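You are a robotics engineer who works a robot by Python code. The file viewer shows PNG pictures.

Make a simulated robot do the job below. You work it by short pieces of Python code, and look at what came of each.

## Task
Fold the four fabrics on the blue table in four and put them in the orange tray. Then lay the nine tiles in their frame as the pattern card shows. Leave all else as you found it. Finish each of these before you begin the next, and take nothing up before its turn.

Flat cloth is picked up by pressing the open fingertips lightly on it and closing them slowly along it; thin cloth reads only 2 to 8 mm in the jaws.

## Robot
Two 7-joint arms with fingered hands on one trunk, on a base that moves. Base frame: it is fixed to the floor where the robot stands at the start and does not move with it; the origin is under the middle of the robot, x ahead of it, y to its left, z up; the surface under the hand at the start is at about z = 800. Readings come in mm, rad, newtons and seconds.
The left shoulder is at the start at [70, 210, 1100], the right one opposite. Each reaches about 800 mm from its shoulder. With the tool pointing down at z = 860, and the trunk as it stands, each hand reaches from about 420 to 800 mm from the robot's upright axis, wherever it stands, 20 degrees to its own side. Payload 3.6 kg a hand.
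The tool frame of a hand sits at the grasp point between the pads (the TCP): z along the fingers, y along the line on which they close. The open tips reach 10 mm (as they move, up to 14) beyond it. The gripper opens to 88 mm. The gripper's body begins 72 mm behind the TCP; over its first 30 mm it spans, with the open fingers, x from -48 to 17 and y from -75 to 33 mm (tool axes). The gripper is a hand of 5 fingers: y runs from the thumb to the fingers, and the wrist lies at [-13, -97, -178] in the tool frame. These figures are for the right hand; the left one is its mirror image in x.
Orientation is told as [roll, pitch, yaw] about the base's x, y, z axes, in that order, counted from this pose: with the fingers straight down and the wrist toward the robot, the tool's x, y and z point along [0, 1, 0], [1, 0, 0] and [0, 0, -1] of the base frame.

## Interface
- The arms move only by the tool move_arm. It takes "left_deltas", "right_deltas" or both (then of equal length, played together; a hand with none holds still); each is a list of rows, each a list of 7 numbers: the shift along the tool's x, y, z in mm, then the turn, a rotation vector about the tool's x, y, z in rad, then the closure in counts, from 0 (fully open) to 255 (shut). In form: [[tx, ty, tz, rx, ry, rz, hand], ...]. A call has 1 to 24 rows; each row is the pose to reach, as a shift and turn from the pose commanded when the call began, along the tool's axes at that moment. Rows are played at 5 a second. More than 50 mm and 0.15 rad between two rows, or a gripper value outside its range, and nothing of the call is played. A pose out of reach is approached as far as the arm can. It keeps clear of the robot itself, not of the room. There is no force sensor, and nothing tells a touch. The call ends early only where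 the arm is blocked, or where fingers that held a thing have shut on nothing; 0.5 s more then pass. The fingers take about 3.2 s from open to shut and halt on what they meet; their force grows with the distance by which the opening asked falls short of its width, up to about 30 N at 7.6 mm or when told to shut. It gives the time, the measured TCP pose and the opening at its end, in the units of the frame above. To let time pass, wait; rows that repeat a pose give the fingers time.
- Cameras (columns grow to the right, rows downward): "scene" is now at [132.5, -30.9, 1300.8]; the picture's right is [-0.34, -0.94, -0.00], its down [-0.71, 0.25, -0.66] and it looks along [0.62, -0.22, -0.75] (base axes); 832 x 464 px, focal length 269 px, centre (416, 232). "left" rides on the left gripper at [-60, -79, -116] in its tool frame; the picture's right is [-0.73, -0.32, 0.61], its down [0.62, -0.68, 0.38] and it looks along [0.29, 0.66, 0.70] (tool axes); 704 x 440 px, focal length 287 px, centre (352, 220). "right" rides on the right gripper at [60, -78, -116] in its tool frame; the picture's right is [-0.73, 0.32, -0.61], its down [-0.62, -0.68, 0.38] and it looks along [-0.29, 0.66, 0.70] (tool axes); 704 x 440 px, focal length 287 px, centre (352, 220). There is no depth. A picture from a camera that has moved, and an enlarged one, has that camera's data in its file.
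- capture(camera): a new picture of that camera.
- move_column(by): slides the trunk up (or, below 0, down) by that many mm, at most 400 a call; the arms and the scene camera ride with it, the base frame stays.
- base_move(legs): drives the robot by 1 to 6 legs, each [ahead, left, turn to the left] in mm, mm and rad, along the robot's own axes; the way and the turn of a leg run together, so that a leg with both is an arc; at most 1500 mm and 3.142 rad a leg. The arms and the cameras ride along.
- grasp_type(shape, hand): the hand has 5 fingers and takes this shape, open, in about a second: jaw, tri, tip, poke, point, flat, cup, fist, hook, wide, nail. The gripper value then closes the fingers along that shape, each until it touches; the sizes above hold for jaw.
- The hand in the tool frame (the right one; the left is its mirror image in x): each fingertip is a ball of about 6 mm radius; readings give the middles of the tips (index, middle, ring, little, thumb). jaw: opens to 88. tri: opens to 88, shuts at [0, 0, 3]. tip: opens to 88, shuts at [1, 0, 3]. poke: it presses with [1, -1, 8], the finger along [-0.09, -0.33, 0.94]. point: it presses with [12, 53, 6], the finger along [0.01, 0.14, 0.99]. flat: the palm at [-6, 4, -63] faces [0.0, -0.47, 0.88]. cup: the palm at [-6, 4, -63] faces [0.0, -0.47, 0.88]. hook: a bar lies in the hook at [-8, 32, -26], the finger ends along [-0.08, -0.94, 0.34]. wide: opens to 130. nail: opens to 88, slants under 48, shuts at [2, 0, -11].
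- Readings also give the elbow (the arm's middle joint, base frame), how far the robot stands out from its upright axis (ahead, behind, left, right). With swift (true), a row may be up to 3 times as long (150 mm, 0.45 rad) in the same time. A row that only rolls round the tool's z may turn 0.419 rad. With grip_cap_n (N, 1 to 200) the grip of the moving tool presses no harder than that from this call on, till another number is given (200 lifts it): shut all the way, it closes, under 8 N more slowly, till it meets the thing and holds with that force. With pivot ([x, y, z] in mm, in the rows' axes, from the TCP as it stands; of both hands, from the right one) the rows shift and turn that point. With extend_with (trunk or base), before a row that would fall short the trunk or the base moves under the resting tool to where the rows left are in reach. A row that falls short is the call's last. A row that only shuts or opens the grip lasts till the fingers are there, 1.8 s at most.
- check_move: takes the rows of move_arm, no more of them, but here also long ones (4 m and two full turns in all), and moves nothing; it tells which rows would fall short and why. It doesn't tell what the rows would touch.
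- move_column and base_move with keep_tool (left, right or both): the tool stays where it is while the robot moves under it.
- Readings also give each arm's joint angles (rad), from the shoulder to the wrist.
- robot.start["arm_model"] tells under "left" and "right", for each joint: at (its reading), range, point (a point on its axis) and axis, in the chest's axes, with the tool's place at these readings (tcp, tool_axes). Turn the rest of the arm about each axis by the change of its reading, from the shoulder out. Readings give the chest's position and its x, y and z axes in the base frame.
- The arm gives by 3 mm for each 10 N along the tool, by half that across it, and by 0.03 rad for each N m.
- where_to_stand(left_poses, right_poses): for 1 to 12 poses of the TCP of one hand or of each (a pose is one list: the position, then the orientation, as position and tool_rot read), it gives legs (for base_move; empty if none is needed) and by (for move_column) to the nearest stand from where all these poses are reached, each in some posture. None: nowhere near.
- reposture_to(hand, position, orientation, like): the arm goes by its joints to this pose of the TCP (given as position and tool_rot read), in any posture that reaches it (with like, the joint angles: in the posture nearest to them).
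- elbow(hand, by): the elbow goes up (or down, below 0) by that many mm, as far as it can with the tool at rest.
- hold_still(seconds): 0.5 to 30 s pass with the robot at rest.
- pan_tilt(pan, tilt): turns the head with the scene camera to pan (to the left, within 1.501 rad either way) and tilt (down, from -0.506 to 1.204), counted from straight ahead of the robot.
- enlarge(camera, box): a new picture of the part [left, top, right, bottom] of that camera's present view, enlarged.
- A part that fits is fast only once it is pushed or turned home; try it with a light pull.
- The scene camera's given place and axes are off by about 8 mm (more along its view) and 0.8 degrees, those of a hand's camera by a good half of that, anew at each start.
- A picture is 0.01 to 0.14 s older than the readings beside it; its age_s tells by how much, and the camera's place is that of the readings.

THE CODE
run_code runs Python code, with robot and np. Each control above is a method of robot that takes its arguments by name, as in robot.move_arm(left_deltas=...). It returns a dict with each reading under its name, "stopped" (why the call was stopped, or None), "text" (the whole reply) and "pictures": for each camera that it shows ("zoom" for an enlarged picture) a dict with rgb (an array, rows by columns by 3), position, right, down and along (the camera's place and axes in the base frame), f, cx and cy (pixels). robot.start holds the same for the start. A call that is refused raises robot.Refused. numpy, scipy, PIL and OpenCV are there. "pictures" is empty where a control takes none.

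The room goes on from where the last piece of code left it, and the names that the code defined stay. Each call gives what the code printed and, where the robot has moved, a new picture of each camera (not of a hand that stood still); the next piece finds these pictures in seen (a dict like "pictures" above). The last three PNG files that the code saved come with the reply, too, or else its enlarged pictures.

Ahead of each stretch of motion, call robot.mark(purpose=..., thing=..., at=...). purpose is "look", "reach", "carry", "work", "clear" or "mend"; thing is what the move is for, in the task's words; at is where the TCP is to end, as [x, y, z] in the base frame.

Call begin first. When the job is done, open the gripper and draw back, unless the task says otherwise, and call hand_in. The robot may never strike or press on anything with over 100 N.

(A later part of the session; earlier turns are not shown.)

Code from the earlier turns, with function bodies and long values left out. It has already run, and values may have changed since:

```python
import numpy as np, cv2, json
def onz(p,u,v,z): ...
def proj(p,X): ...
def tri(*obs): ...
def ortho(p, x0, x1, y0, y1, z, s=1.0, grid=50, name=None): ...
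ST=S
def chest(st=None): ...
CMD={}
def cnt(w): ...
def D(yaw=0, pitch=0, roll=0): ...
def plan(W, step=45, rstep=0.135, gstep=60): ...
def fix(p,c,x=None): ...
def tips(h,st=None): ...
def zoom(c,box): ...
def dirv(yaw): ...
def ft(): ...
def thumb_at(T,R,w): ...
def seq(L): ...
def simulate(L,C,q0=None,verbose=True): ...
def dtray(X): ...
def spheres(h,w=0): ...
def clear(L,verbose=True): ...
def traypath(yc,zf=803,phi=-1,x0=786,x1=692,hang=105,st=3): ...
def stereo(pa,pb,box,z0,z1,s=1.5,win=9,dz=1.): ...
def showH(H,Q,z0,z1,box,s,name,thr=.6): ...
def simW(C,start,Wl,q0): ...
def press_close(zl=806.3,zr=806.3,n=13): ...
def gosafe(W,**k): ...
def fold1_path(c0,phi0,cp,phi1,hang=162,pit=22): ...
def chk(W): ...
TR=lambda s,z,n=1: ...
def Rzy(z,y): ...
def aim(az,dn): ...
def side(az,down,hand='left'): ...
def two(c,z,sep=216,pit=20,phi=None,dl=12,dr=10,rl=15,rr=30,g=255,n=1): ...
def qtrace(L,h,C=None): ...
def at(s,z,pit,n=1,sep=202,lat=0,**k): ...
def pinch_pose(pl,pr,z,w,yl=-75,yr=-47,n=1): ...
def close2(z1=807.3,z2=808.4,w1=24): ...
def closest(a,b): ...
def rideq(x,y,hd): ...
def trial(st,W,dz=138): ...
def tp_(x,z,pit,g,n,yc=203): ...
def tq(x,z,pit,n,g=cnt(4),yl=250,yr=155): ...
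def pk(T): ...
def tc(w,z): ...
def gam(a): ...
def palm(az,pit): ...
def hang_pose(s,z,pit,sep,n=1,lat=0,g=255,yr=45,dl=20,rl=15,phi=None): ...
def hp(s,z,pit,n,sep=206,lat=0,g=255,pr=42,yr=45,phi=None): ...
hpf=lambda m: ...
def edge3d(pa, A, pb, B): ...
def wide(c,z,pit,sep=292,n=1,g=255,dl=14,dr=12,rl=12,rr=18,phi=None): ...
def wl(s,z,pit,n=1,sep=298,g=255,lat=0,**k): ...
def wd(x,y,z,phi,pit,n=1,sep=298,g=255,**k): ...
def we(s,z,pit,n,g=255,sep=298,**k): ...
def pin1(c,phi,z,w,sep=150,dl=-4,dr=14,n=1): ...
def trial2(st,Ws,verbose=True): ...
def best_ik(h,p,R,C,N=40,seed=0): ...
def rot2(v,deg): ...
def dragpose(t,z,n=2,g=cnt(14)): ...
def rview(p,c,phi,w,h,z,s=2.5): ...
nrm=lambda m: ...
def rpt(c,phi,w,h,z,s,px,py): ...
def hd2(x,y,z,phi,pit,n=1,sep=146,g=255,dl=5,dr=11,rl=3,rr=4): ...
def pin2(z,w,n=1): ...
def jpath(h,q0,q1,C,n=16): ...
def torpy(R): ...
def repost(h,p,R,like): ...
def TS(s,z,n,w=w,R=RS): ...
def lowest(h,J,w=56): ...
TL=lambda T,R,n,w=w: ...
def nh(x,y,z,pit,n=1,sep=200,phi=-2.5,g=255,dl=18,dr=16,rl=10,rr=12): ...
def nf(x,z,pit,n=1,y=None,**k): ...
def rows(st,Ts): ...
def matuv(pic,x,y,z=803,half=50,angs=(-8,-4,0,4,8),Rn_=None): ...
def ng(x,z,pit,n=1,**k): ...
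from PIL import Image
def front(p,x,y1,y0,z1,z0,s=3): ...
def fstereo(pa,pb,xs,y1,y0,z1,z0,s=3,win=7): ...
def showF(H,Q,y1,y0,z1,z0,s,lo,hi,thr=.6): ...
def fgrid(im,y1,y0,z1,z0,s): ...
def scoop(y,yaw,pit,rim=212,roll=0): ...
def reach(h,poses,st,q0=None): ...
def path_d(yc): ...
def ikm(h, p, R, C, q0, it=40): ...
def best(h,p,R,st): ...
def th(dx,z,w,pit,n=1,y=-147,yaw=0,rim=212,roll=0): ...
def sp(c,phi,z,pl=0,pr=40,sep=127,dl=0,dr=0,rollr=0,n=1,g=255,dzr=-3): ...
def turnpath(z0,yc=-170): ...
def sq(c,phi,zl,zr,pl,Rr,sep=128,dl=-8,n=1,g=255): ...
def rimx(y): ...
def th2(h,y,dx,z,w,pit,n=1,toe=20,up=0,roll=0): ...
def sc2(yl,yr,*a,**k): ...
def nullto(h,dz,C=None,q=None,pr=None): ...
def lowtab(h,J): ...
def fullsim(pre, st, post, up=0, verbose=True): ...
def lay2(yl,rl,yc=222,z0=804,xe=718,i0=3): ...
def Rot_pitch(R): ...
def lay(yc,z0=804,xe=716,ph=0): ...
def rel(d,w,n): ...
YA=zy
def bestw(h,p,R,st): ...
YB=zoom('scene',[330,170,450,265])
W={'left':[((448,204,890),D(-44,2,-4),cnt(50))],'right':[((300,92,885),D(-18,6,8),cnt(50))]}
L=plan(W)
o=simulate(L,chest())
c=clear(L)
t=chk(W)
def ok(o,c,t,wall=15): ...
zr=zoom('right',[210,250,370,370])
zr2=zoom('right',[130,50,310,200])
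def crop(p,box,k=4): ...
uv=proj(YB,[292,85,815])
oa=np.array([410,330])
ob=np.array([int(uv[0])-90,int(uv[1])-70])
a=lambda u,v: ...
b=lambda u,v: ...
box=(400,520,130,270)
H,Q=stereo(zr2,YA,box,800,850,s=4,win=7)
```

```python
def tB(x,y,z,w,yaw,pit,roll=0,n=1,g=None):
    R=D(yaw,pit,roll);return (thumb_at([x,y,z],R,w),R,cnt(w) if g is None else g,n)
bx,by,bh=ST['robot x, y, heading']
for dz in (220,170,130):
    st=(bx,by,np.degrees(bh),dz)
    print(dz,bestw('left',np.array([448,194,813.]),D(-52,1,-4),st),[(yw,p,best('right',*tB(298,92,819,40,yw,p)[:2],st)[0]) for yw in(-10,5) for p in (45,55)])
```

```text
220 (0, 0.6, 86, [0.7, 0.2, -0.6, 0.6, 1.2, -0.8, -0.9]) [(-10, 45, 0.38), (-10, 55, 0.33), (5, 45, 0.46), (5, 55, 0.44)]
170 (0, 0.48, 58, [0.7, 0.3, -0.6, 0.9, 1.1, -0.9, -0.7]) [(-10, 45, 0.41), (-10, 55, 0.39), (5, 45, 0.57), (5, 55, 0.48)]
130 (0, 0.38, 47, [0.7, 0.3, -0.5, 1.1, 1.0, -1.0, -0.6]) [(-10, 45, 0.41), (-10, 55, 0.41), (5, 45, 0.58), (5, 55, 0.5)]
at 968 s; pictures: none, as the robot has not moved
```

```python
RL=D(-54,0.5,-4)
W={'right':[tB(262,100,850,46,-14,35,4),tB(270,101,819,44,-12,50)],'left':[((448,197,860),RL,cnt(40)),((448,194,840),RL,cnt(36))]}
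L=plan(W);o=simulate(L,chest());c=clear(L);t=chk(W);print(t)
def lowtab(h,J,x0=212):
    m=999
    for p,R,g in J:
        s=spheres(h,88*(1-g/255));X=s[:,:3]@R.T+p;k=X[:,0]+s[:,3]>x0
        if k.any(): m=min(m,(X[k,2]-s[k,3]).min())
    return round(m)
print(lowtab('right',L['right']+[tB(298,92,819,40,-12,50)[:3]]))
if ok(o,c,t):
    r=gosafe(W);print(tips('right').round(),tips('left').round())
    zr=zoom('right',[240,200,460,400]);Image.fromarray(zr['rgb']).save('z1.png')
    zl=zoom('left',[260,170,500,400]);Image.fromarray(gam(zl['rgb'])).save('z2.png')
```

```text
right err 0.0 margin 0.03 wall 306 q [ 0.35  0.05 -1.47  1.11 -1.21 -1.38  2.01] elbow end [ -18. -101. 1032.]
left err 0.0 margin 0.46 wall 49 q [ 0.72  0.23 -0.55  0.73  1.09 -0.91 -0.9 ] elbow end [ 140.  349. 1108.]
{'right': {'card': 304, 'tray': 300, 'wall': 290}, 'left': {'card': 184, 'tray': 129, 'wall': 139}, 'hands': 117}
every row is in reach
810
["left joints allow a turn about the tool's z of: [0.175, -1.92]", "right joints allow a turn about the tool's z of: [0.349, -3.84]"]
 right p=[284.1  98.4 843. ] err=[-1.26  0.66  0.62] rerr=[-0.02 -0.08 -0.13] w=44.5 elb=[-46.0, -96.0, 1023.0] q=[ 0.24  0.04 -1.28  1.12 -1.38 -1.28  1.97]
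 left p=[446.8 193.9 840.1] err=[-1.2 -0.1  0.1] rerr=[-0.14 -0.41 -0.07] w=34.6 elb=[136.0, 350.0, 1107.0] q=[ 0.71  0.24 -0.54  0.75  1.09 -0.92 -0.89]
 t 969.9 chest [-172.7, 113.1, 1319.4] stands [670.0, 270.0, 340.0, 270.0] stopped: None
[[305.  99. 863.]
 [302.  86. 863.]
 [298.  72. 865.]
 [288.  63. 872.]
 [268. 101. 820.]] [[457. 171. 838.]
 [469. 180. 836.]
 [480. 187. 840.]
 [492. 195. 848.]
 [433. 213. 837.]]
at 970 s; pictures: scene, right, left, z1.png, z2.png
```

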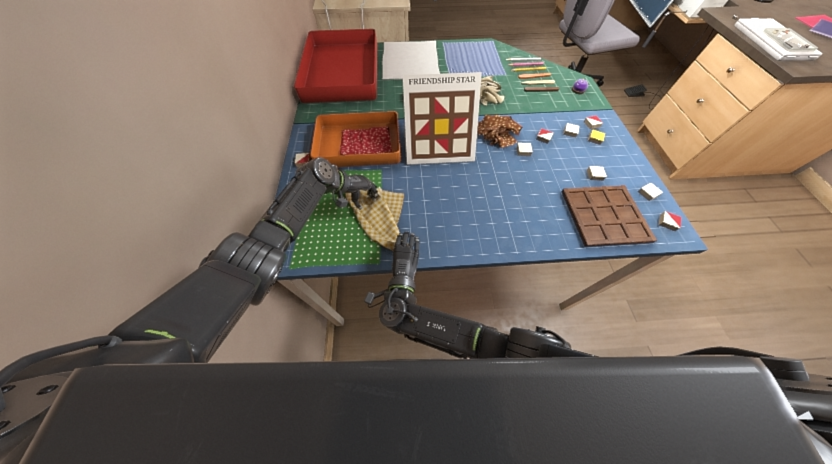

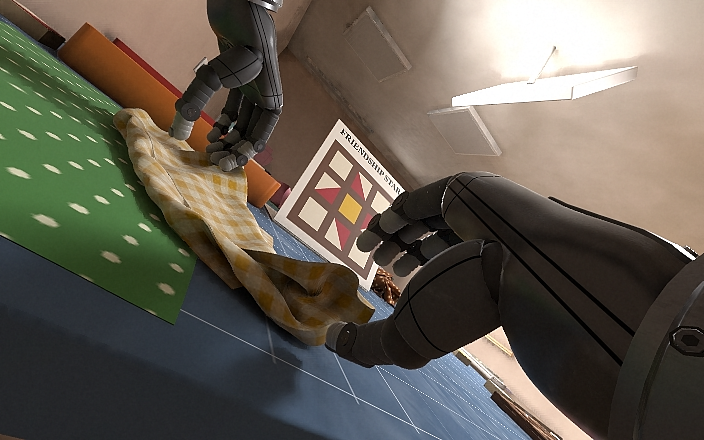

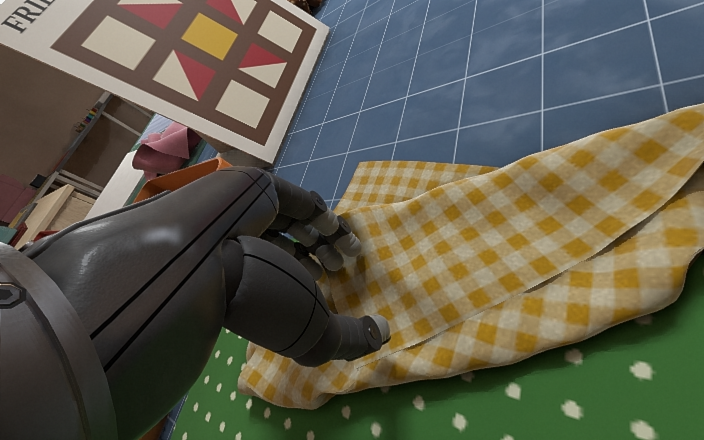

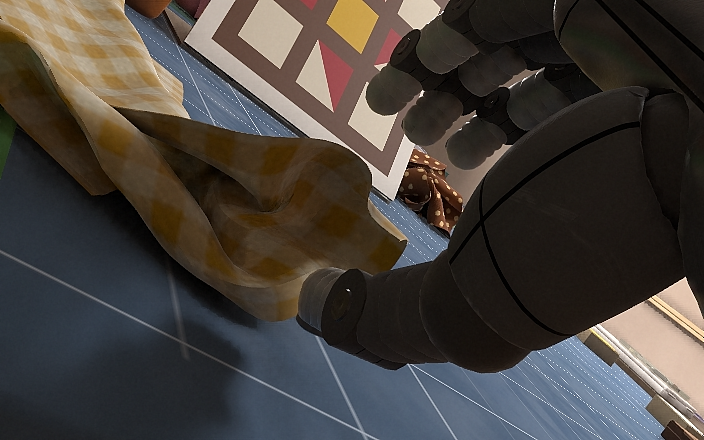

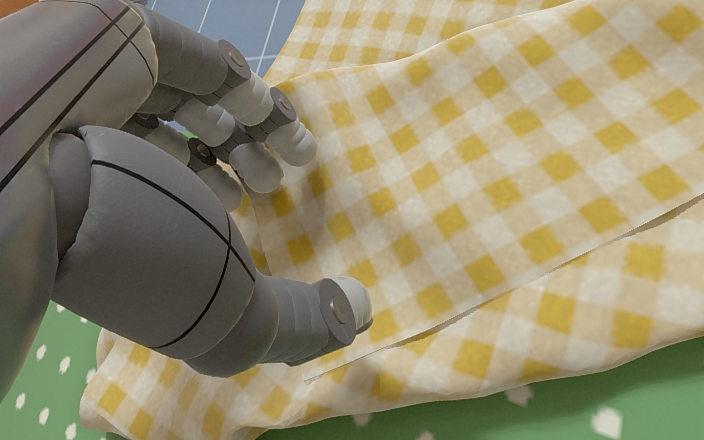

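```python
robot.mark(purpose='reach',thing='yellow fabric, two corners of a short edge',at=[447,195,814])
W={'right':[tB(285,99,816,42,-10,52,0,3),tB(297,96,819,34,-10,52,0,3)],'left':[((447.5,195,822),RL,cnt(36),3),((447.5,195,814),RL,cnt(36),3)]}
L=plan(W);o=simulate(L,chest());c=clear(L);t=chk(W);print(t,lowtab('right',L['right']))
if ok(o,c,t):
    r=gosafe(W);print(tips('right').round(),tips('left').round())
    zr=zoom('right',[240,200,460,400]);Image.fromarray(gam(zr['rgb'])).save('z1.png')
    zl=zoom('left',[260,170,500,400]);Image.fromarray(gam(zl['rgb'])).save('z2.png')
```

```text
right err 0.0 margin 0.15 wall 308 q [ 0.3   0.02 -1.29  1.01 -1.4  -1.23  2.07] elbow end [ -27.  -90. 1029.]
left err 0.0 margin 0.48 wall 85 q [ 0.77  0.17 -0.52  0.51  1.15 -0.84 -1.07] elbow end [ 149.  330. 1117.]
{'right': {'card': 299, 'tray': 299, 'wall': 292}, 'left': {'card': 179, 'tray': 127, 'wall': 143}, 'hands': 118}
every row is in reach 807
["left joints allow a turn about the tool's z of: [0.0, -1.92]", "right joints allow a turn about the tool's z of: [0.175, -3.84]"]
 right p=[307.5  94.2 839.7] err=[-1.12  0.25  0.73] rerr=[-0.02 -0.02  0.02] w=32.8 elb=[-37.0, -89.0, 1025.0] q=[ 0.27  0.01 -1.24  1.03 -1.46 -1.2   2.05]
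 left p=[446.9 195.  814. ] err=[-0.6  0.   0. ] rerr=[-0.14 -0.41 -0.07] w=34.5 elb=[145.0, 331.0, 1114.0] q=[ 0.75  0.18 -0.52  0.54  1.15 -0.85 -1.05]
 t 971.5 chest [-172.6, 112.5, 1319.2] stands [670.0, 270.0, 320.0, 270.0] stopped: None
[[326.  96. 855.]
 [322.  82. 856.]
 [317.  70. 858.]
 [309.  59. 866.]
 [295.  96. 820.]] [[457. 173. 811.]
 [469. 181. 810.]
 [480. 188. 814.]
 [492. 196. 822.]
 [433. 215. 811.]]
at 972 s; pictures: scene, right, left, z1.png, z2.png
```

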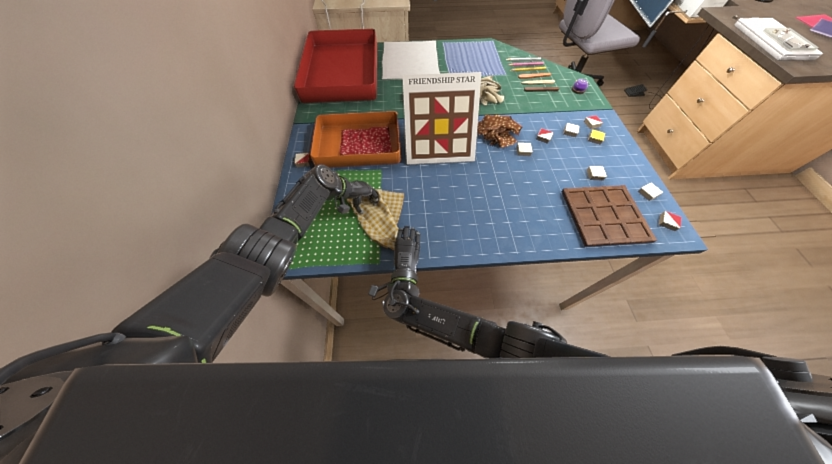

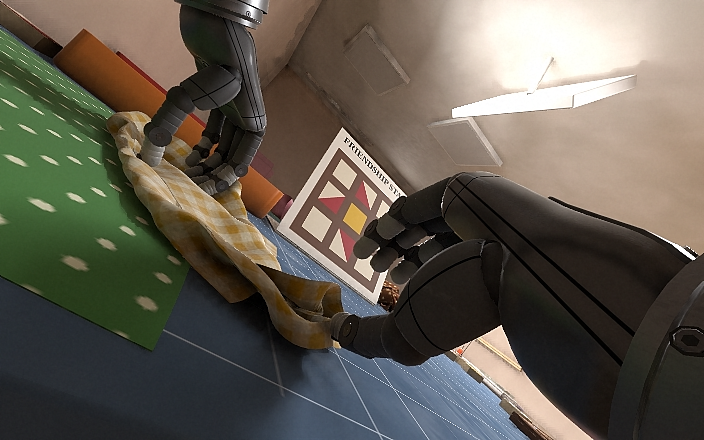

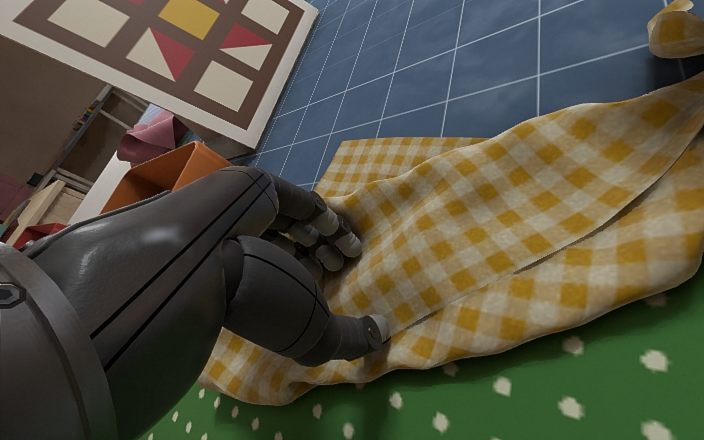

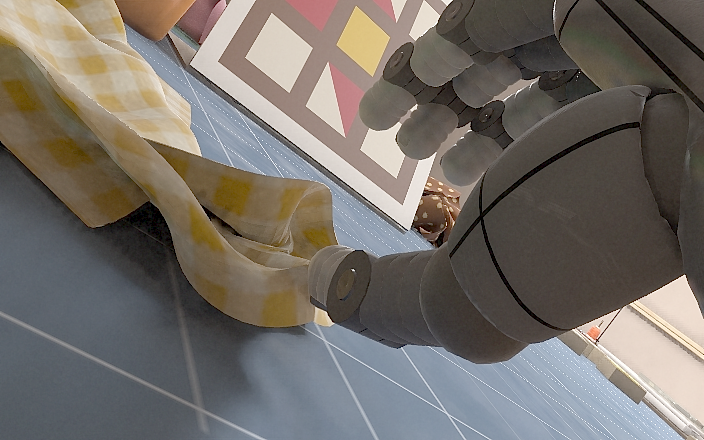

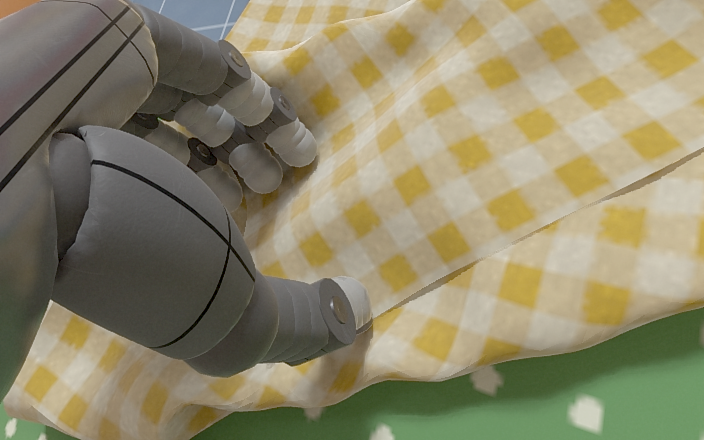

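```python
zs=zoom('scene',[375,215,425,260]);Image.fromarray(zs['rgb']).save('z1.png')
zl2=zoom('left',[604,0,704,90]);Image.fromarray(gam(zl2['rgb'])).save('z2.png')
zr2=zoom('right',[250,260,380,380]);zr3=zoom('right',[100,110,220,220])
Image.fromarray(np.hstack([gam(zr2['rgb']),gam(zr3['rgb'])])).save('z3.png')
```

```text
at 972 s; pictures: z1.png, z2.png, z3.png
```

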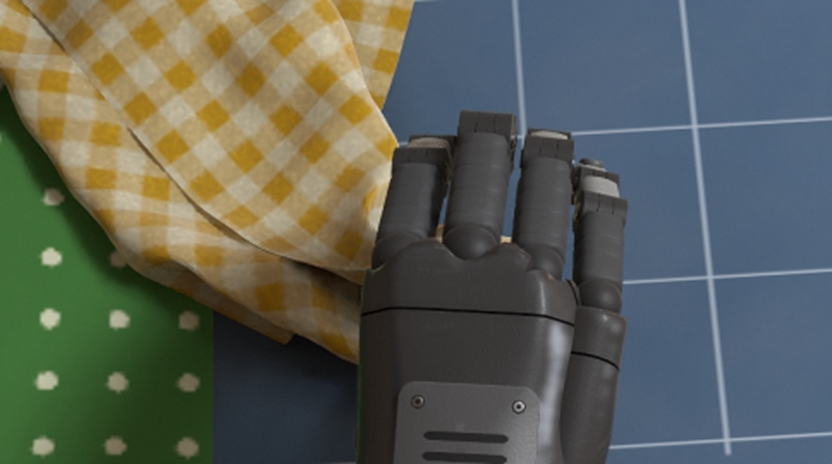

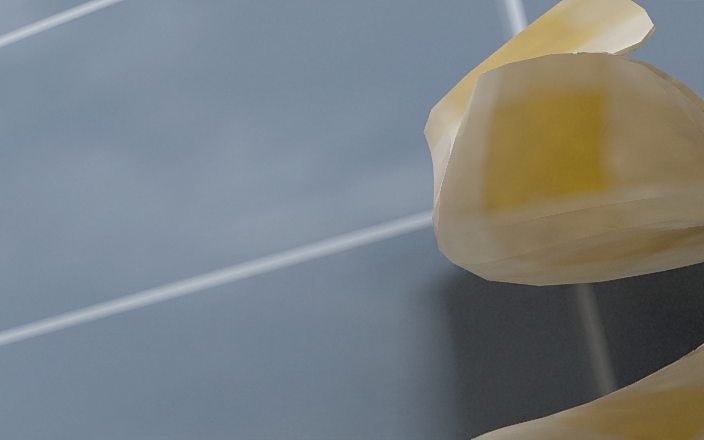

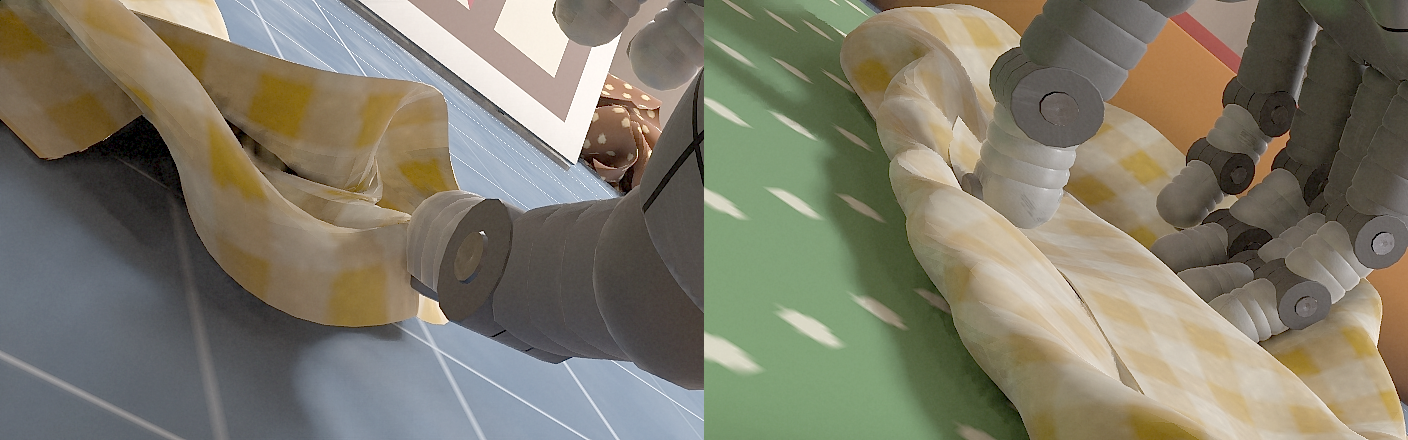

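```python
TL=tips('left')[4].copy();TL[2]=811
def tl(w,n,dz=0,g=None): return (thumb_at(TL+dirv(-54)*(36-w)*.15+[0,0,dz],RL,w),RL,cnt(w) if g is None else g,n)
print(tl(36,1)[0])
W={'right':[tB(290,97,828,34,-10,44,0,3),tB(290,97,842,34,-10,30,0,4)],'left':[tl(24,3),tl(10,4)]}
L=plan(W);o=simulate(L,chest());c=clear(L);t=chk(W);print(t)
if ok(o,c,t):
    r=gosafe(W);print(tips('right').round(),tips('left').round())
    zr=zoom('right',[240,240,440,420]);Image.fromarray(gam(zr['rgb'])).save('z1.png')
    zl=zoom('left',[260,170,500,400]);Image.fromarray(gam(zl['rgb'])).save('z2.png')
```

```text
[446.91 195.25 814.2 ]
right err 0.0 margin 0.24 wall 316 q [ 0.22  0.08 -1.05  1.41 -0.94 -1.08  1.48] elbow end [ -46. -110. 1022.]
left err 0.0 margin 0.50 wall 89 q [ 0.72  0.21 -0.52  0.61  1.13 -0.86 -1.02] elbow end [ 140.  342. 1107.]
{'right': {'card': 296, 'tray': 295, 'wall': 297}, 'left': {'card': 182, 'tray': 128, 'wall': 136}, 'hands': 115}
every row is in reach
["left joints allow a turn about the tool's z of: [0.175, -1.92]", "right joints allow a turn about the tool's z of: [0.349, -2.094]"]
 right p=[307.1  94.3 857.1] err=[-1.04  0.5   1.  ] rerr=[-0.02 -0.13 -0.08] w=33.4 elb=[-49.0, -110.0, 1021.0] q=[ 0.21  0.07 -1.05  1.42 -0.95 -1.08  1.47]
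 left p=[441.  202.6 814.7] err=[-0.56 -0.01  0.61] rerr=[-0.08 -0.3  -0.08] w=9.9 elb=[136.0, 344.0, 1106.0] q=[ 0.71  0.22 -0.52  0.64  1.13 -0.87 -1.  ]
 t 973.6 chest [-172.6, 112.7, 1319.0] stands [660.0, 270.0, 330.0, 280.0] stopped: None
[[330.  95. 865.]
 [326.  81. 867.]
 [323.  69. 869.]
 [317.  57. 878.]
 [288.  98. 844.]] [[443. 191. 812.]
 [453. 200. 812.]
 [463. 212. 813.]
 [475. 218. 822.]
 [440. 203. 816.]]
at 974 s; pictures: scene, right, left, z1.png, z2.png
```

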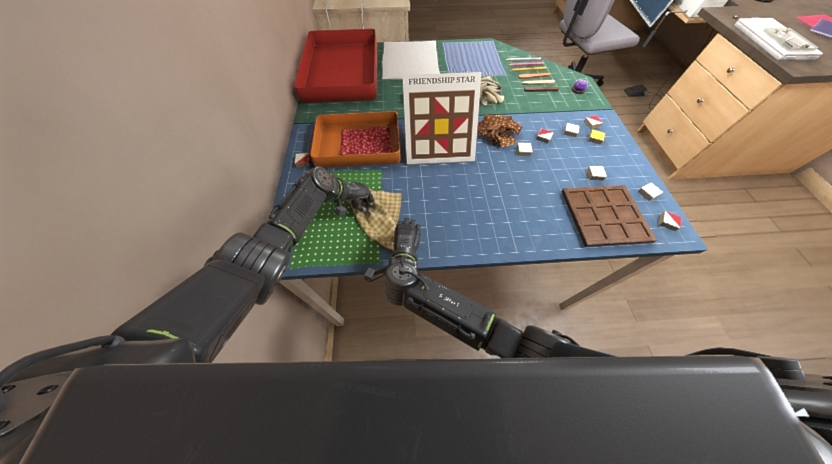

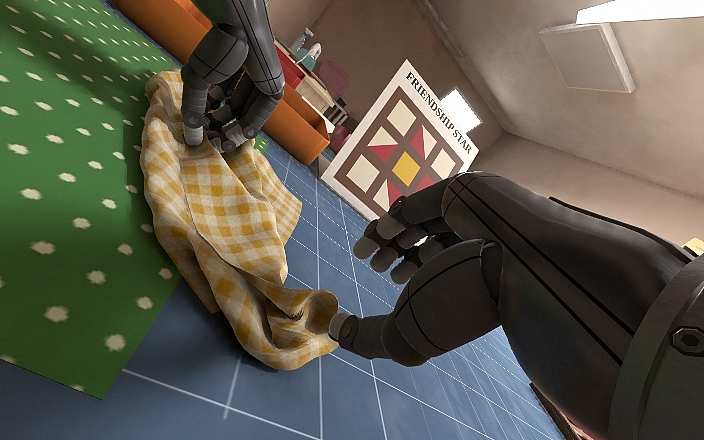

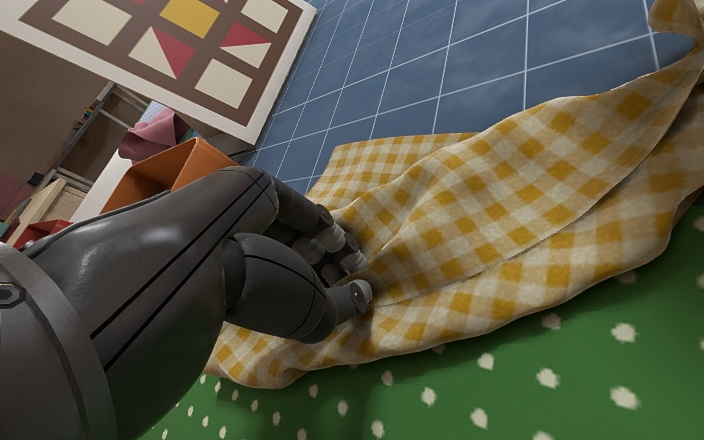

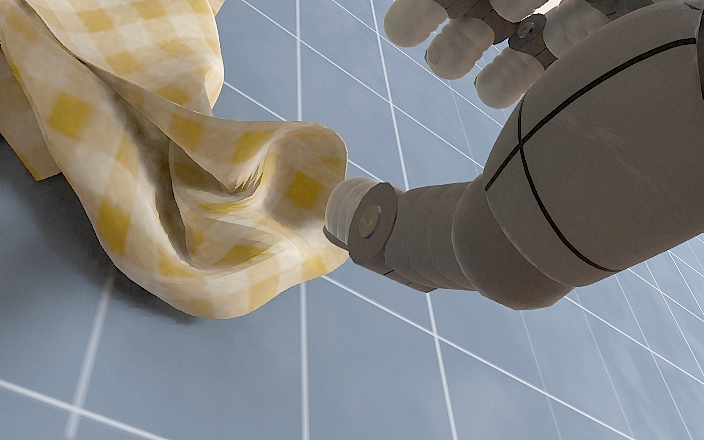

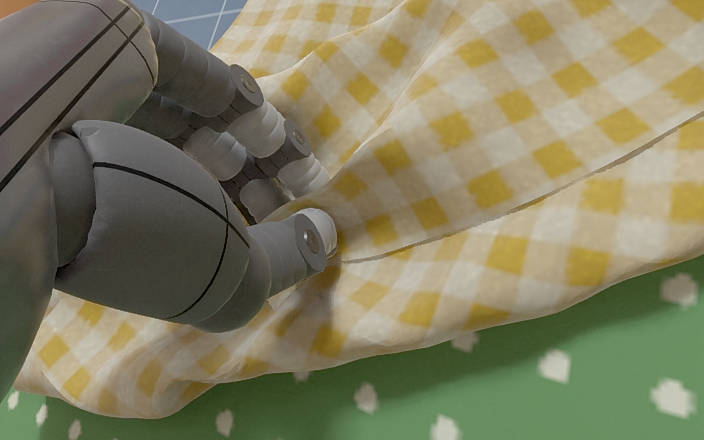

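```python
p=CMD['left'][0]
r=gosafe({'left':[(p+[0,0,1],RL,255,4),(p+[-4,-2,14],RL,255,2),(p+[-10,-6,34],RL,255,2)]});ft()
zr=zoom('right',[230,250,380,390]);Image.fromarray(gam(zr['rgb'])).save('z1.png')
zl=zoom('left',[564,0,704,110]);Image.fromarray(gam(zl['rgb'])).save('z2.png')
zr2=zoom('right',[110,40,310,240]);Image.fromarray(gam(zr2['rgb'])).save('z3.png')
```

```text
["left joints allow a turn about the tool's z of: [0.349, -2.269]"]
 left p=[431.  196.6 848.5] err=[-0.56 -0.01  0.41] rerr=[-0.02 -0.3  -0.08] w=2.0 elb=[118.0, 370.0, 1094.0] q=[ 0.63  0.3  -0.55  0.94  1.05 -0.95 -0.78]
 t 976.4 chest [-172.8, 112.7, 1319.1] stands [650.0, 270.0, 360.0, 280.0] stopped: None
left [[-6.5, 8.3, 2.7], [10.2, 5.0, 1.7], [22.9, 2.1, -0.2], [36.3, 4.3, -9.9], [-1.1, -0.2, -0.6]] z [846.4 846.1 847.  855.7 849.2]
right [[5.1, 23.2, 4.2], [-9.4, 23.1, 2.4], [-22.5, 23.2, -0.6], [-34.9, 25.1, -10.1], [-0.1, -23.4, 1.8]] z [865.  866.5 869.2 878.4 843.7]
at 977 s; pictures: scene, left, z1.png, z2.png, z3.png
```

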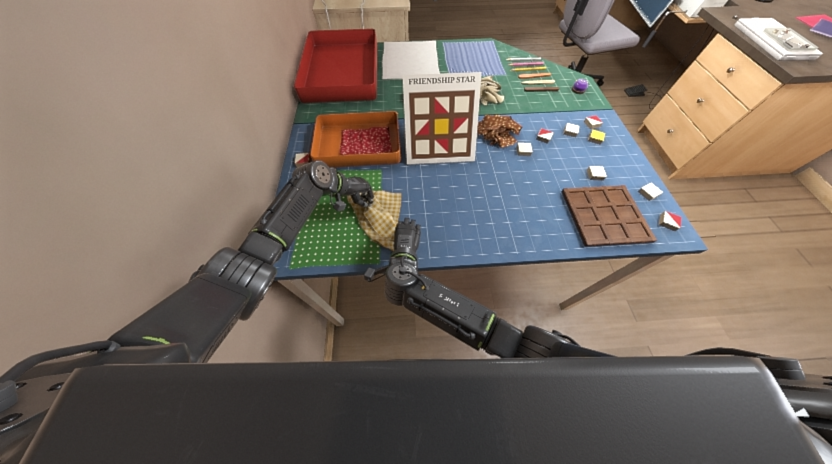

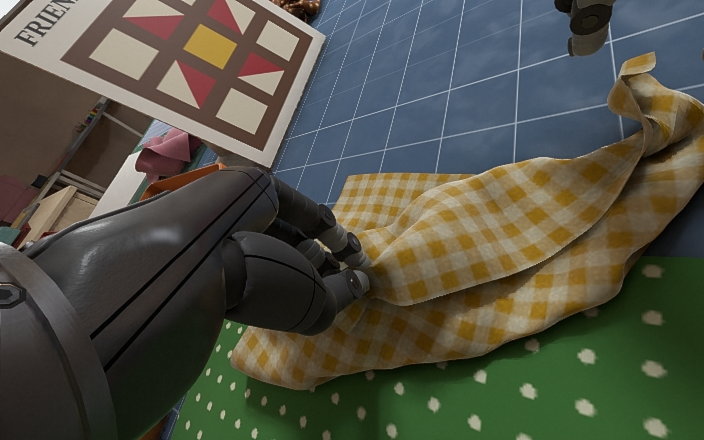

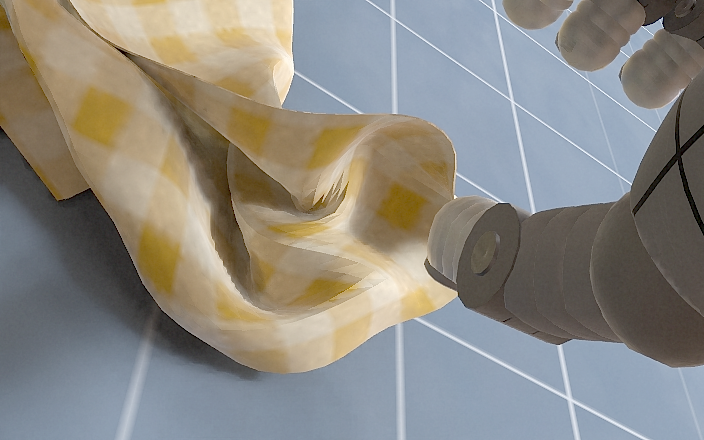

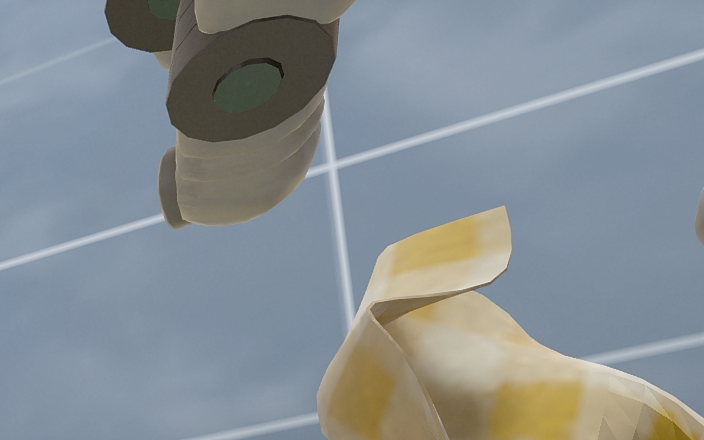

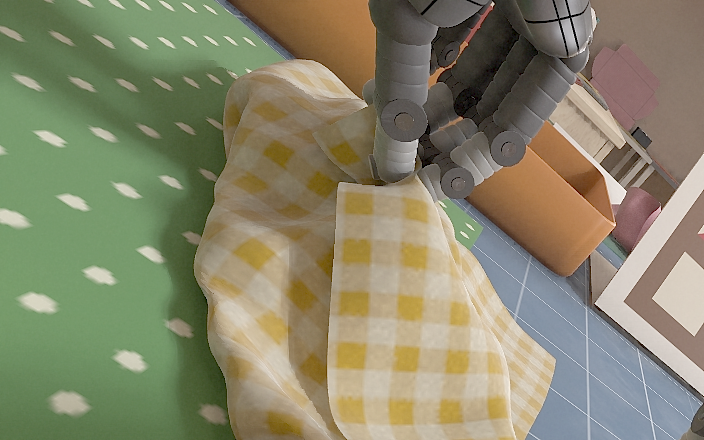

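```python
E=edge3d(zl,[(438,436),(410,365),(372,310),(440,293),(500,275)],zr,[(130,55),(200,82),(290,110),(410,115),(450,135),(456,200)])
print(tips('right').round())
```

```text
(438, 436) [312. 111. 836.] [0.1, 0.1] [377. 114.]
(410, 365) [313. 103. 839.] [0.0, 0.0] [424. 122.]
(372, 310) [315.  92. 837.] [1.0, 1.0] [451. 148.]
(440, 293) [308.  89. 834.] [1.0, 1.0] [455. 191.]
(500, 275) [304.  92. 836.] [1.2, 1.2] [456. 196.]
[[330.  95. 865.]
 [326.  81. 867.]
 [322.  69. 869.]
 [317.  57. 878.]
 [288.  97. 844.]]
at 977 s; pictures: none, as the robot has not moved
```

```python
robot.mark(purpose='reach',thing='yellow fabric, second corner',at=[312,98,826])
W={'right':[tB(299,100,836,30,-8,24,0,2),tB(305,99,823,28,-8,22,0,3),tB(308,99,822,12,-8,22,0,4),tB(309,99,822,0,-8,22,0,4,255)]}
L=plan(W);o=simulate(L,chest());t=chk(W);print(t)
if 'every row' in t:
    r=gosafe(W);print(tips('right').round())
    zr=zoom('right',[250,210,440,390]);Image.fromarray(gam(zr['rgb'])).save('z1.png')
    zl=zoom('left',[554,0,704,140]);Image.fromarray(gam(zl['rgb'])).save('z2.png')
```

```text
right err 0.0 margin 0.36 wall 321 q [ 0.25  0.05 -1.01  1.33 -0.78 -1.01  1.39] elbow end [ -35. -102. 1026.]
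every row is in reach
["right joints allow a turn about the tool's z of: [0.349, -1.745]"]
 right p=[312.6  98.3 827.7] err=[-0.8  -0.08  0.67] rerr=[-0.23 -0.2   0.07] w=0.0 elb=[-38.0, -103.0, 1025.0] q=[ 0.24  0.04 -1.01  1.34 -0.79 -1.01  1.38]
 t 979.8 chest [-172.6, 112.8, 1319.1] stands [650.0, 270.0, 360.0, 280.0] stopped: None
[[316. 104. 826.]
 [317.  89. 824.]
 [310.  75. 828.]
 [304.  62. 837.]
 [307.  97. 821.]]
at 980 s; pictures: scene, right, z1.png, z2.png
```

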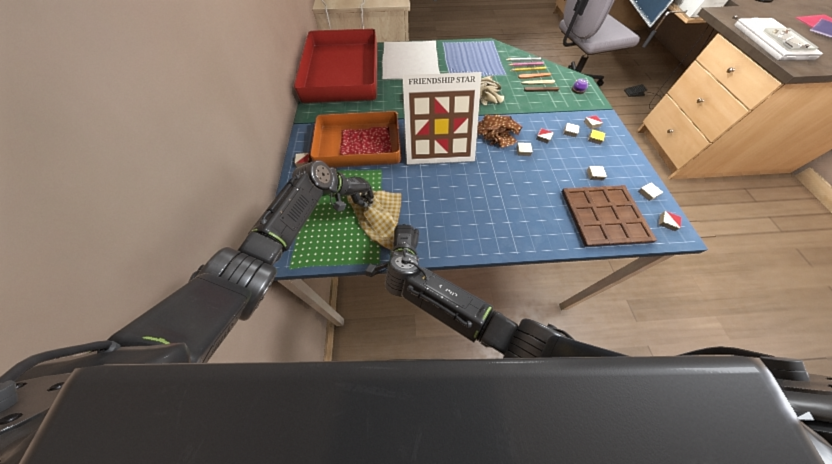

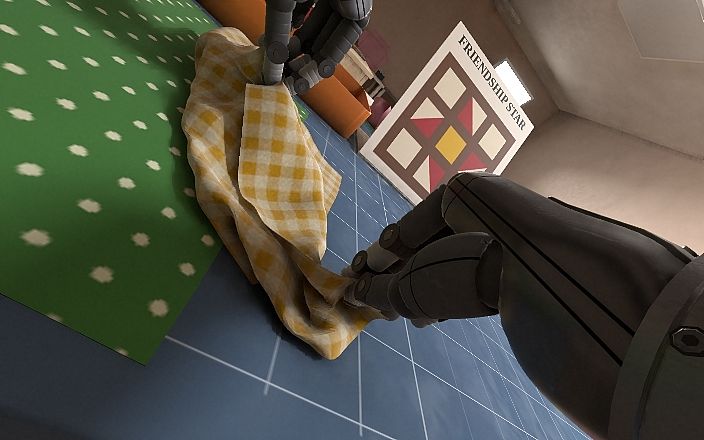

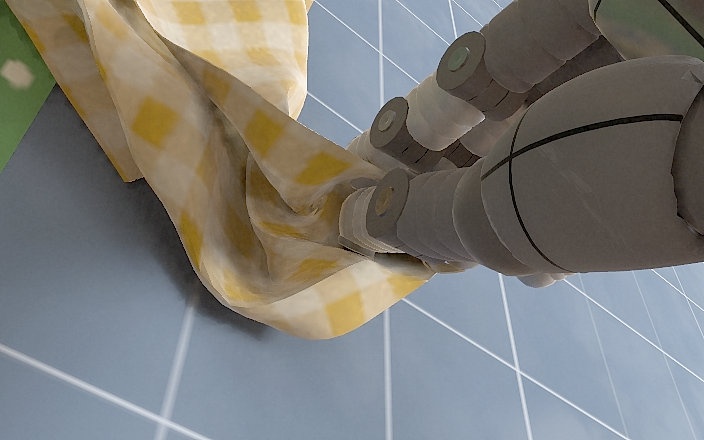

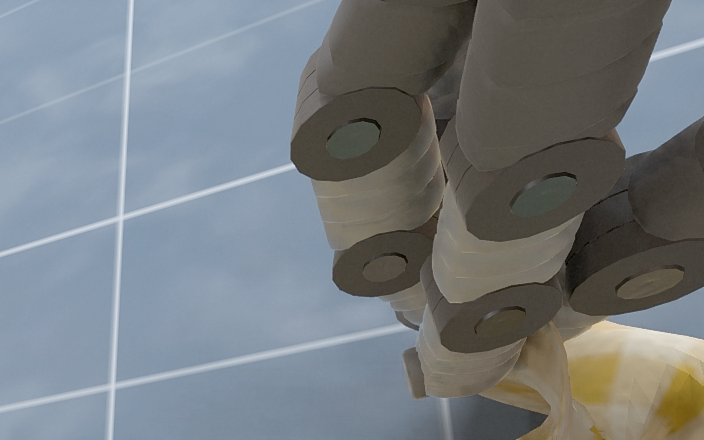

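```python
robot.mark(purpose='work',thing='yellow fabric: lift and spread it',at=[330,60,1000])
P=[nh(365,140,900,14,sep=170,phi=-42,dl=8,dr=22,rl=6,rr=8),nh(340,100,1000,22,sep=188,phi=-25,dl=12,dr=18)]
W=seq(P);L=plan(W);o=simulate(L,chest());c=clear(L);t=chk(W);print(t)
if ok(o,c,t):
    r=gosafe(W,step=30);ft()
    zs=zoom('scene',[320,130,470,280]);Image.fromarray(zs['rgb']).save('z1.png')
```

```text
left err 0.0 margin 0.50 wall -3 q [ 0.25  0.47 -0.33  1.85  0.77 -0.9  -0.14] elbow end [  25.  437. 1056.]
right err 0.0 margin 0.09 wall 325 q [ 0.23  0.35 -0.78  2.1  -0.29 -1.27  0.91] elbow end [ -49. -196. 1037.]
{'left': {'card': 229, 'tray': 165, 'wall': 110}, 'right': {'card': 306, 'tray': 301, 'wall': 304}, 'hands': 83}
every row is in reach
at 980 s; pictures: scene
```

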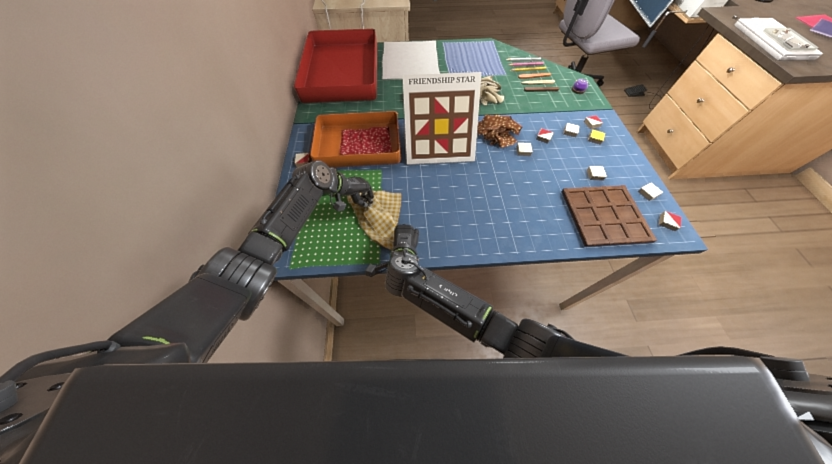

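```python
P=[nh(380,130,900,14,sep=170,phi=-42,dl=4,dr=22,rl=4,rr=8),nh(400,70,1000,22,sep=188,phi=-22,dl=6,dr=18,rl=6)]
W=seq(P);L=plan(W);o=simulate(L,chest());c=clear(L);t=chk(W);print(t)
if ok(o,c,t):
    r=gosafe(W,step=30);ft()
    zs=zoom('scene',[320,110,490,270]);Image.fromarray(zs['rgb']).save('z1.png')
```

```text
left err 0.0 margin 0.50 wall 29 q [ 0.37  0.29 -0.36  1.69  0.46 -0.9   0.01] elbow end [  57.  379. 1051.]
right err 0.0 margin 0.11 wall 327 q [ 0.37  0.39 -0.71  1.92 -0.08 -1.11  0.83] elbow end [ -11. -214. 1057.]
{'left': {'card': 219, 'tray': 157, 'wall': 127}, 'right': {'card': 298, 'tray': 292, 'wall': 306}, 'hands': 73}
every row is in reach
["left joints allow a turn about the tool's z of: [2.967, -0.698]", "right joints allow a turn about the tool's z of: [0.698, -4.189]"]
 left p=[ 433.9  156.4 1000.7] err=[-1.31 -0.76  0.7 ] rerr=[-0.13  0.1  -0.04] w=1.8 elb=[52.0, 374.0, 1050.0] q=[ 0.35  0.27 -0.34  1.7   0.46 -0.91 -0.01]
 right p=[ 363.2  -17.9 1001.1] err=[-1.59 -0.74  1.1 ] rerr=[0.07 0.1  0.01] w=0.0 elb=[-13.0, -217.0, 1057.0] q=[ 0.37  0.39 -0.72  1.93 -0.08 -1.13  0.84]
 t 983.0 chest [-173.0, 111.7, 1319.4] stands [640.0, 270.0, 350.0, 380.0] stopped: None
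left [[-6.5, 8.3, 2.7], [10.2, 5.0, 1.7], [22.9, 2.1, -0.2], [36.3, 4.3, -9.9], [-1.1, -0.2, -0.6]] z [1001.7 1000.4 1000.4 1009.4 1001.2]
right [[5.9, 1.8, 2.7], [-8.4, 3.6, 5.4], [-23.2, -1.7, 0.0], [-36.7, 0.3, -10.1], [-1.4, -0.2, 2.2]] z [ 999.7  996.7  998.6 1007.6  998.9]
at 983 s; pictures: scene, right, left, z1.png
```

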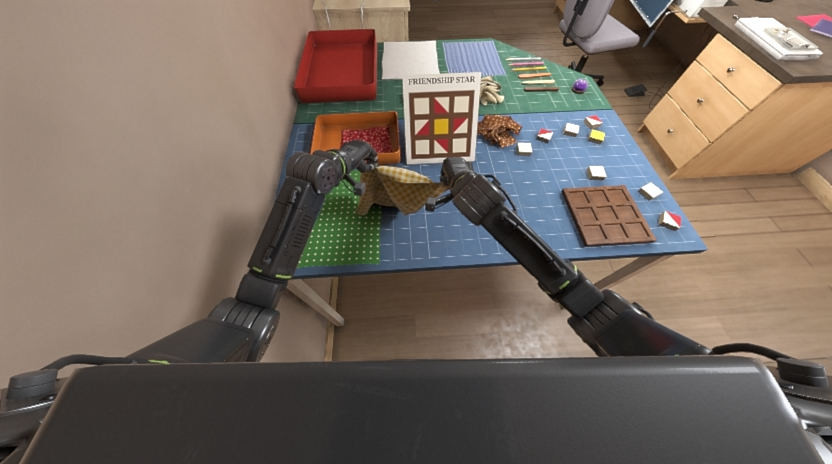

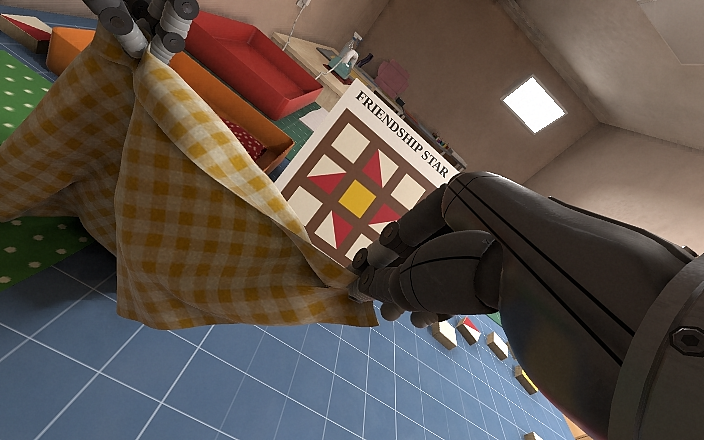

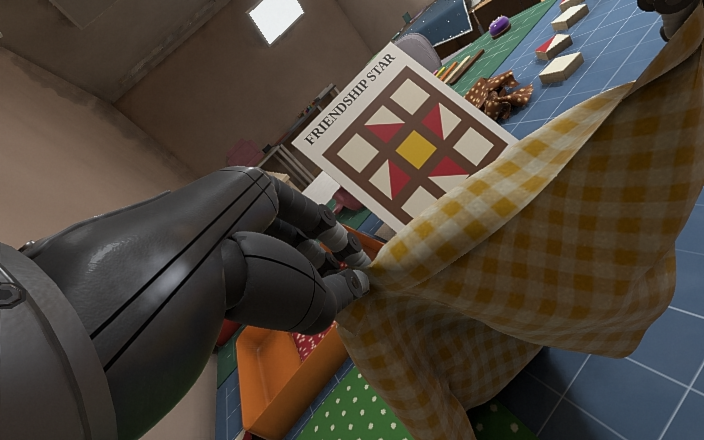

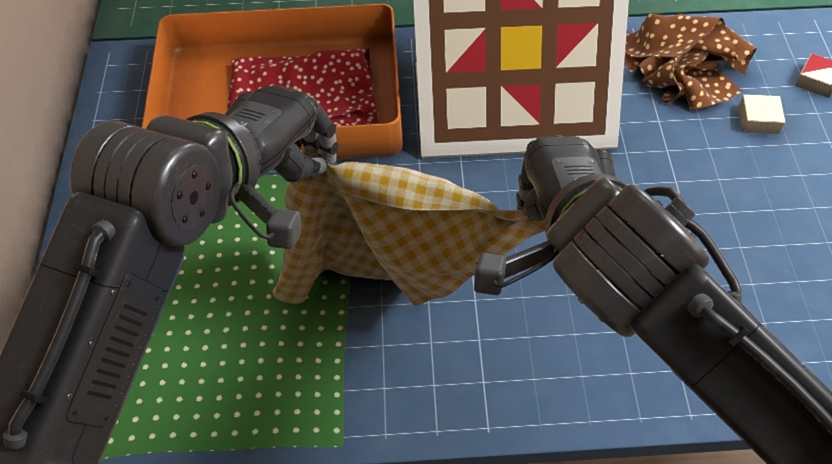

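```python
robot.mark(purpose='mend',thing='yellow fabric: regrip corner C alone',at=[410,55,862])
W={'left':[((422,105,930),D(-20,14,-16),255),((410,55,862),D(-12,10,-28),255)],'right':[((380,-38,1030),D(0,24,10),255),((395,-35,1036),D(4,26,8),255)]}
L=plan(W);o=simulate(L,chest());c=clear(L);t=chk(W);print(t)
if ok(o,c,t):
    r=gosafe(W,step=30)
    W={'left':[(None,None,cnt(40),6),((375,100,905),D(5,8,-38),cnt(50),3)]}
    L=plan(W);o=simulate(L,chest());c=clear(L);t=chk(W);print(t)
    if ok(o,c,t): r=gosafe(W)
    zs=zoom('scene',[350,130,500,270]);Image.fromarray(zs['rgb']).save('z1.png')
```

```text
left err 0.0 margin 0.38 wall 83 q [ 0.35 -0.02 -0.33  1.17  0.48 -0.63  0.12] elbow end [  45.  287. 1040.]
right err 0.0 margin 0.37 wall 488 q [ 0.46  0.5  -0.68  1.88  0.14 -0.91  0.74] elbow end [   2. -247. 1080.]
{'left': {'card': 193, 'tray': 182, 'wall': 205}, 'right': {'card': 293, 'tray': 305, 'wall': 453}, 'hands': 99}
every row is in reach
["left joints allow a turn about the tool's z of: [0.175, -0.524]", "right joints allow a turn about the tool's z of: [0.873, -0.873]"]
 left p=[409.   53.4 863.8] err=[-1.  -1.6  1.8] rerr=[-0.11 -0.46 -0.03] w=0.4 elb=[60.0, 322.0, 1048.0] q=[ 0.41  0.13 -0.57  1.2   0.5  -0.55  0.38]
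 right p=[ 393.7  -35.7 1034.6] err=[-1.3 -0.7 -1.4] rerr=[0.09 0.03 0.11] w=0.0 elb=[-1.0, -248.0, 1078.0] q=[ 0.45  0.5  -0.68  1.89  0.14 -0.92  0.74]
 t 985.1 chest [-172.8, 111.6, 1319.2] stands [630.0, 270.0, 300.0, 420.0] stopped: None
left err 0.0 margin 0.52 wall 101 q [ 0.13  0.11 -0.34  1.6   0.26 -0.69  0.68] elbow end [ -14.  333. 1019.]
{'left': {'card': 180, 'tray': 172, 'wall': 228}}
every row is in reach
["left joints allow a turn about the tool's z of: [5.76, -0.698]"]
 left p=[373.6  99.8 905.9] err=[-1.4 -0.2  0.9] rerr=[-0.08  0.2  -0.06] w=49.7 elb=[-5.0, 358.0, 1025.0] q=[ 0.16  0.21 -0.46  1.61  0.22 -0.67  0.85]
 t 990.0 chest [-173.5, 111.7, 1319.6] stands [610.0, 270.0, 330.0, 420.0] stopped: None
at 990 s; pictures: scene, right, left, z1.png
```

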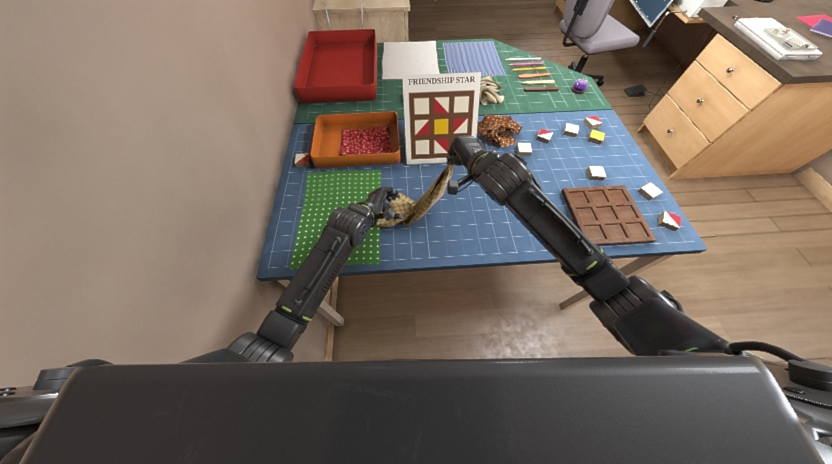

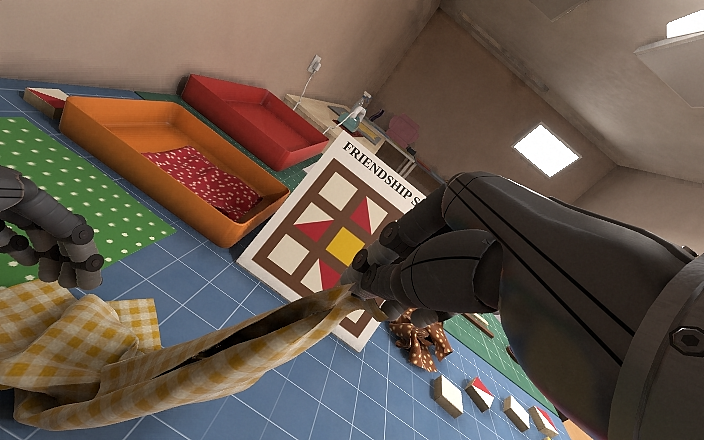

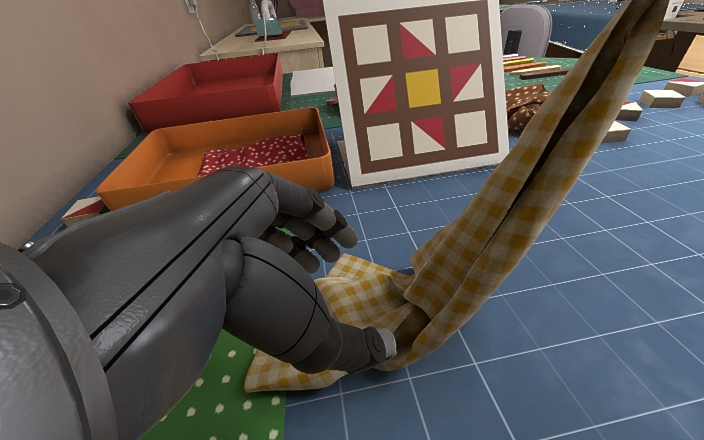

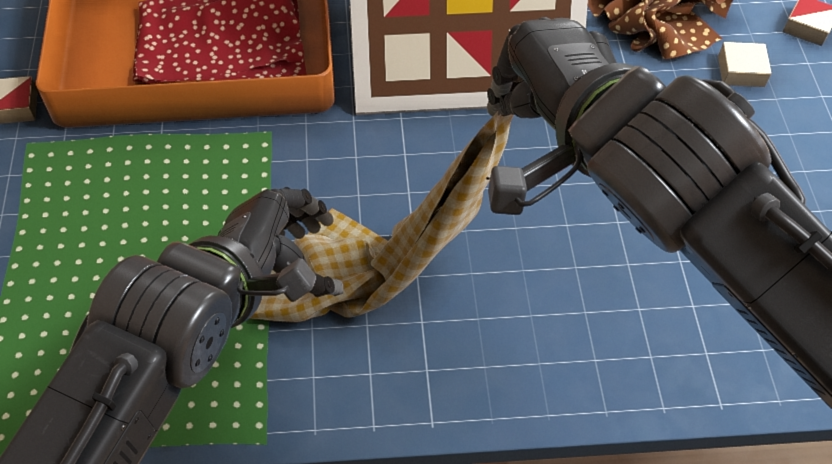

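```python
zl=zoom('left',[380,0,704,380]);zr=zoom('right',[60,250,380,440]);zs=zoom('scene',[395,155,465,235])
Image.fromarray(gam(zl['rgb'])).save('z1.png');Image.fromarray(gam(zr['rgb'])).save('z2.png');Image.fromarray(gam(zs['rgb'])).save('z3.png')
```

```text
at 990 s; pictures: z1.png, z2.png, z3.png
```

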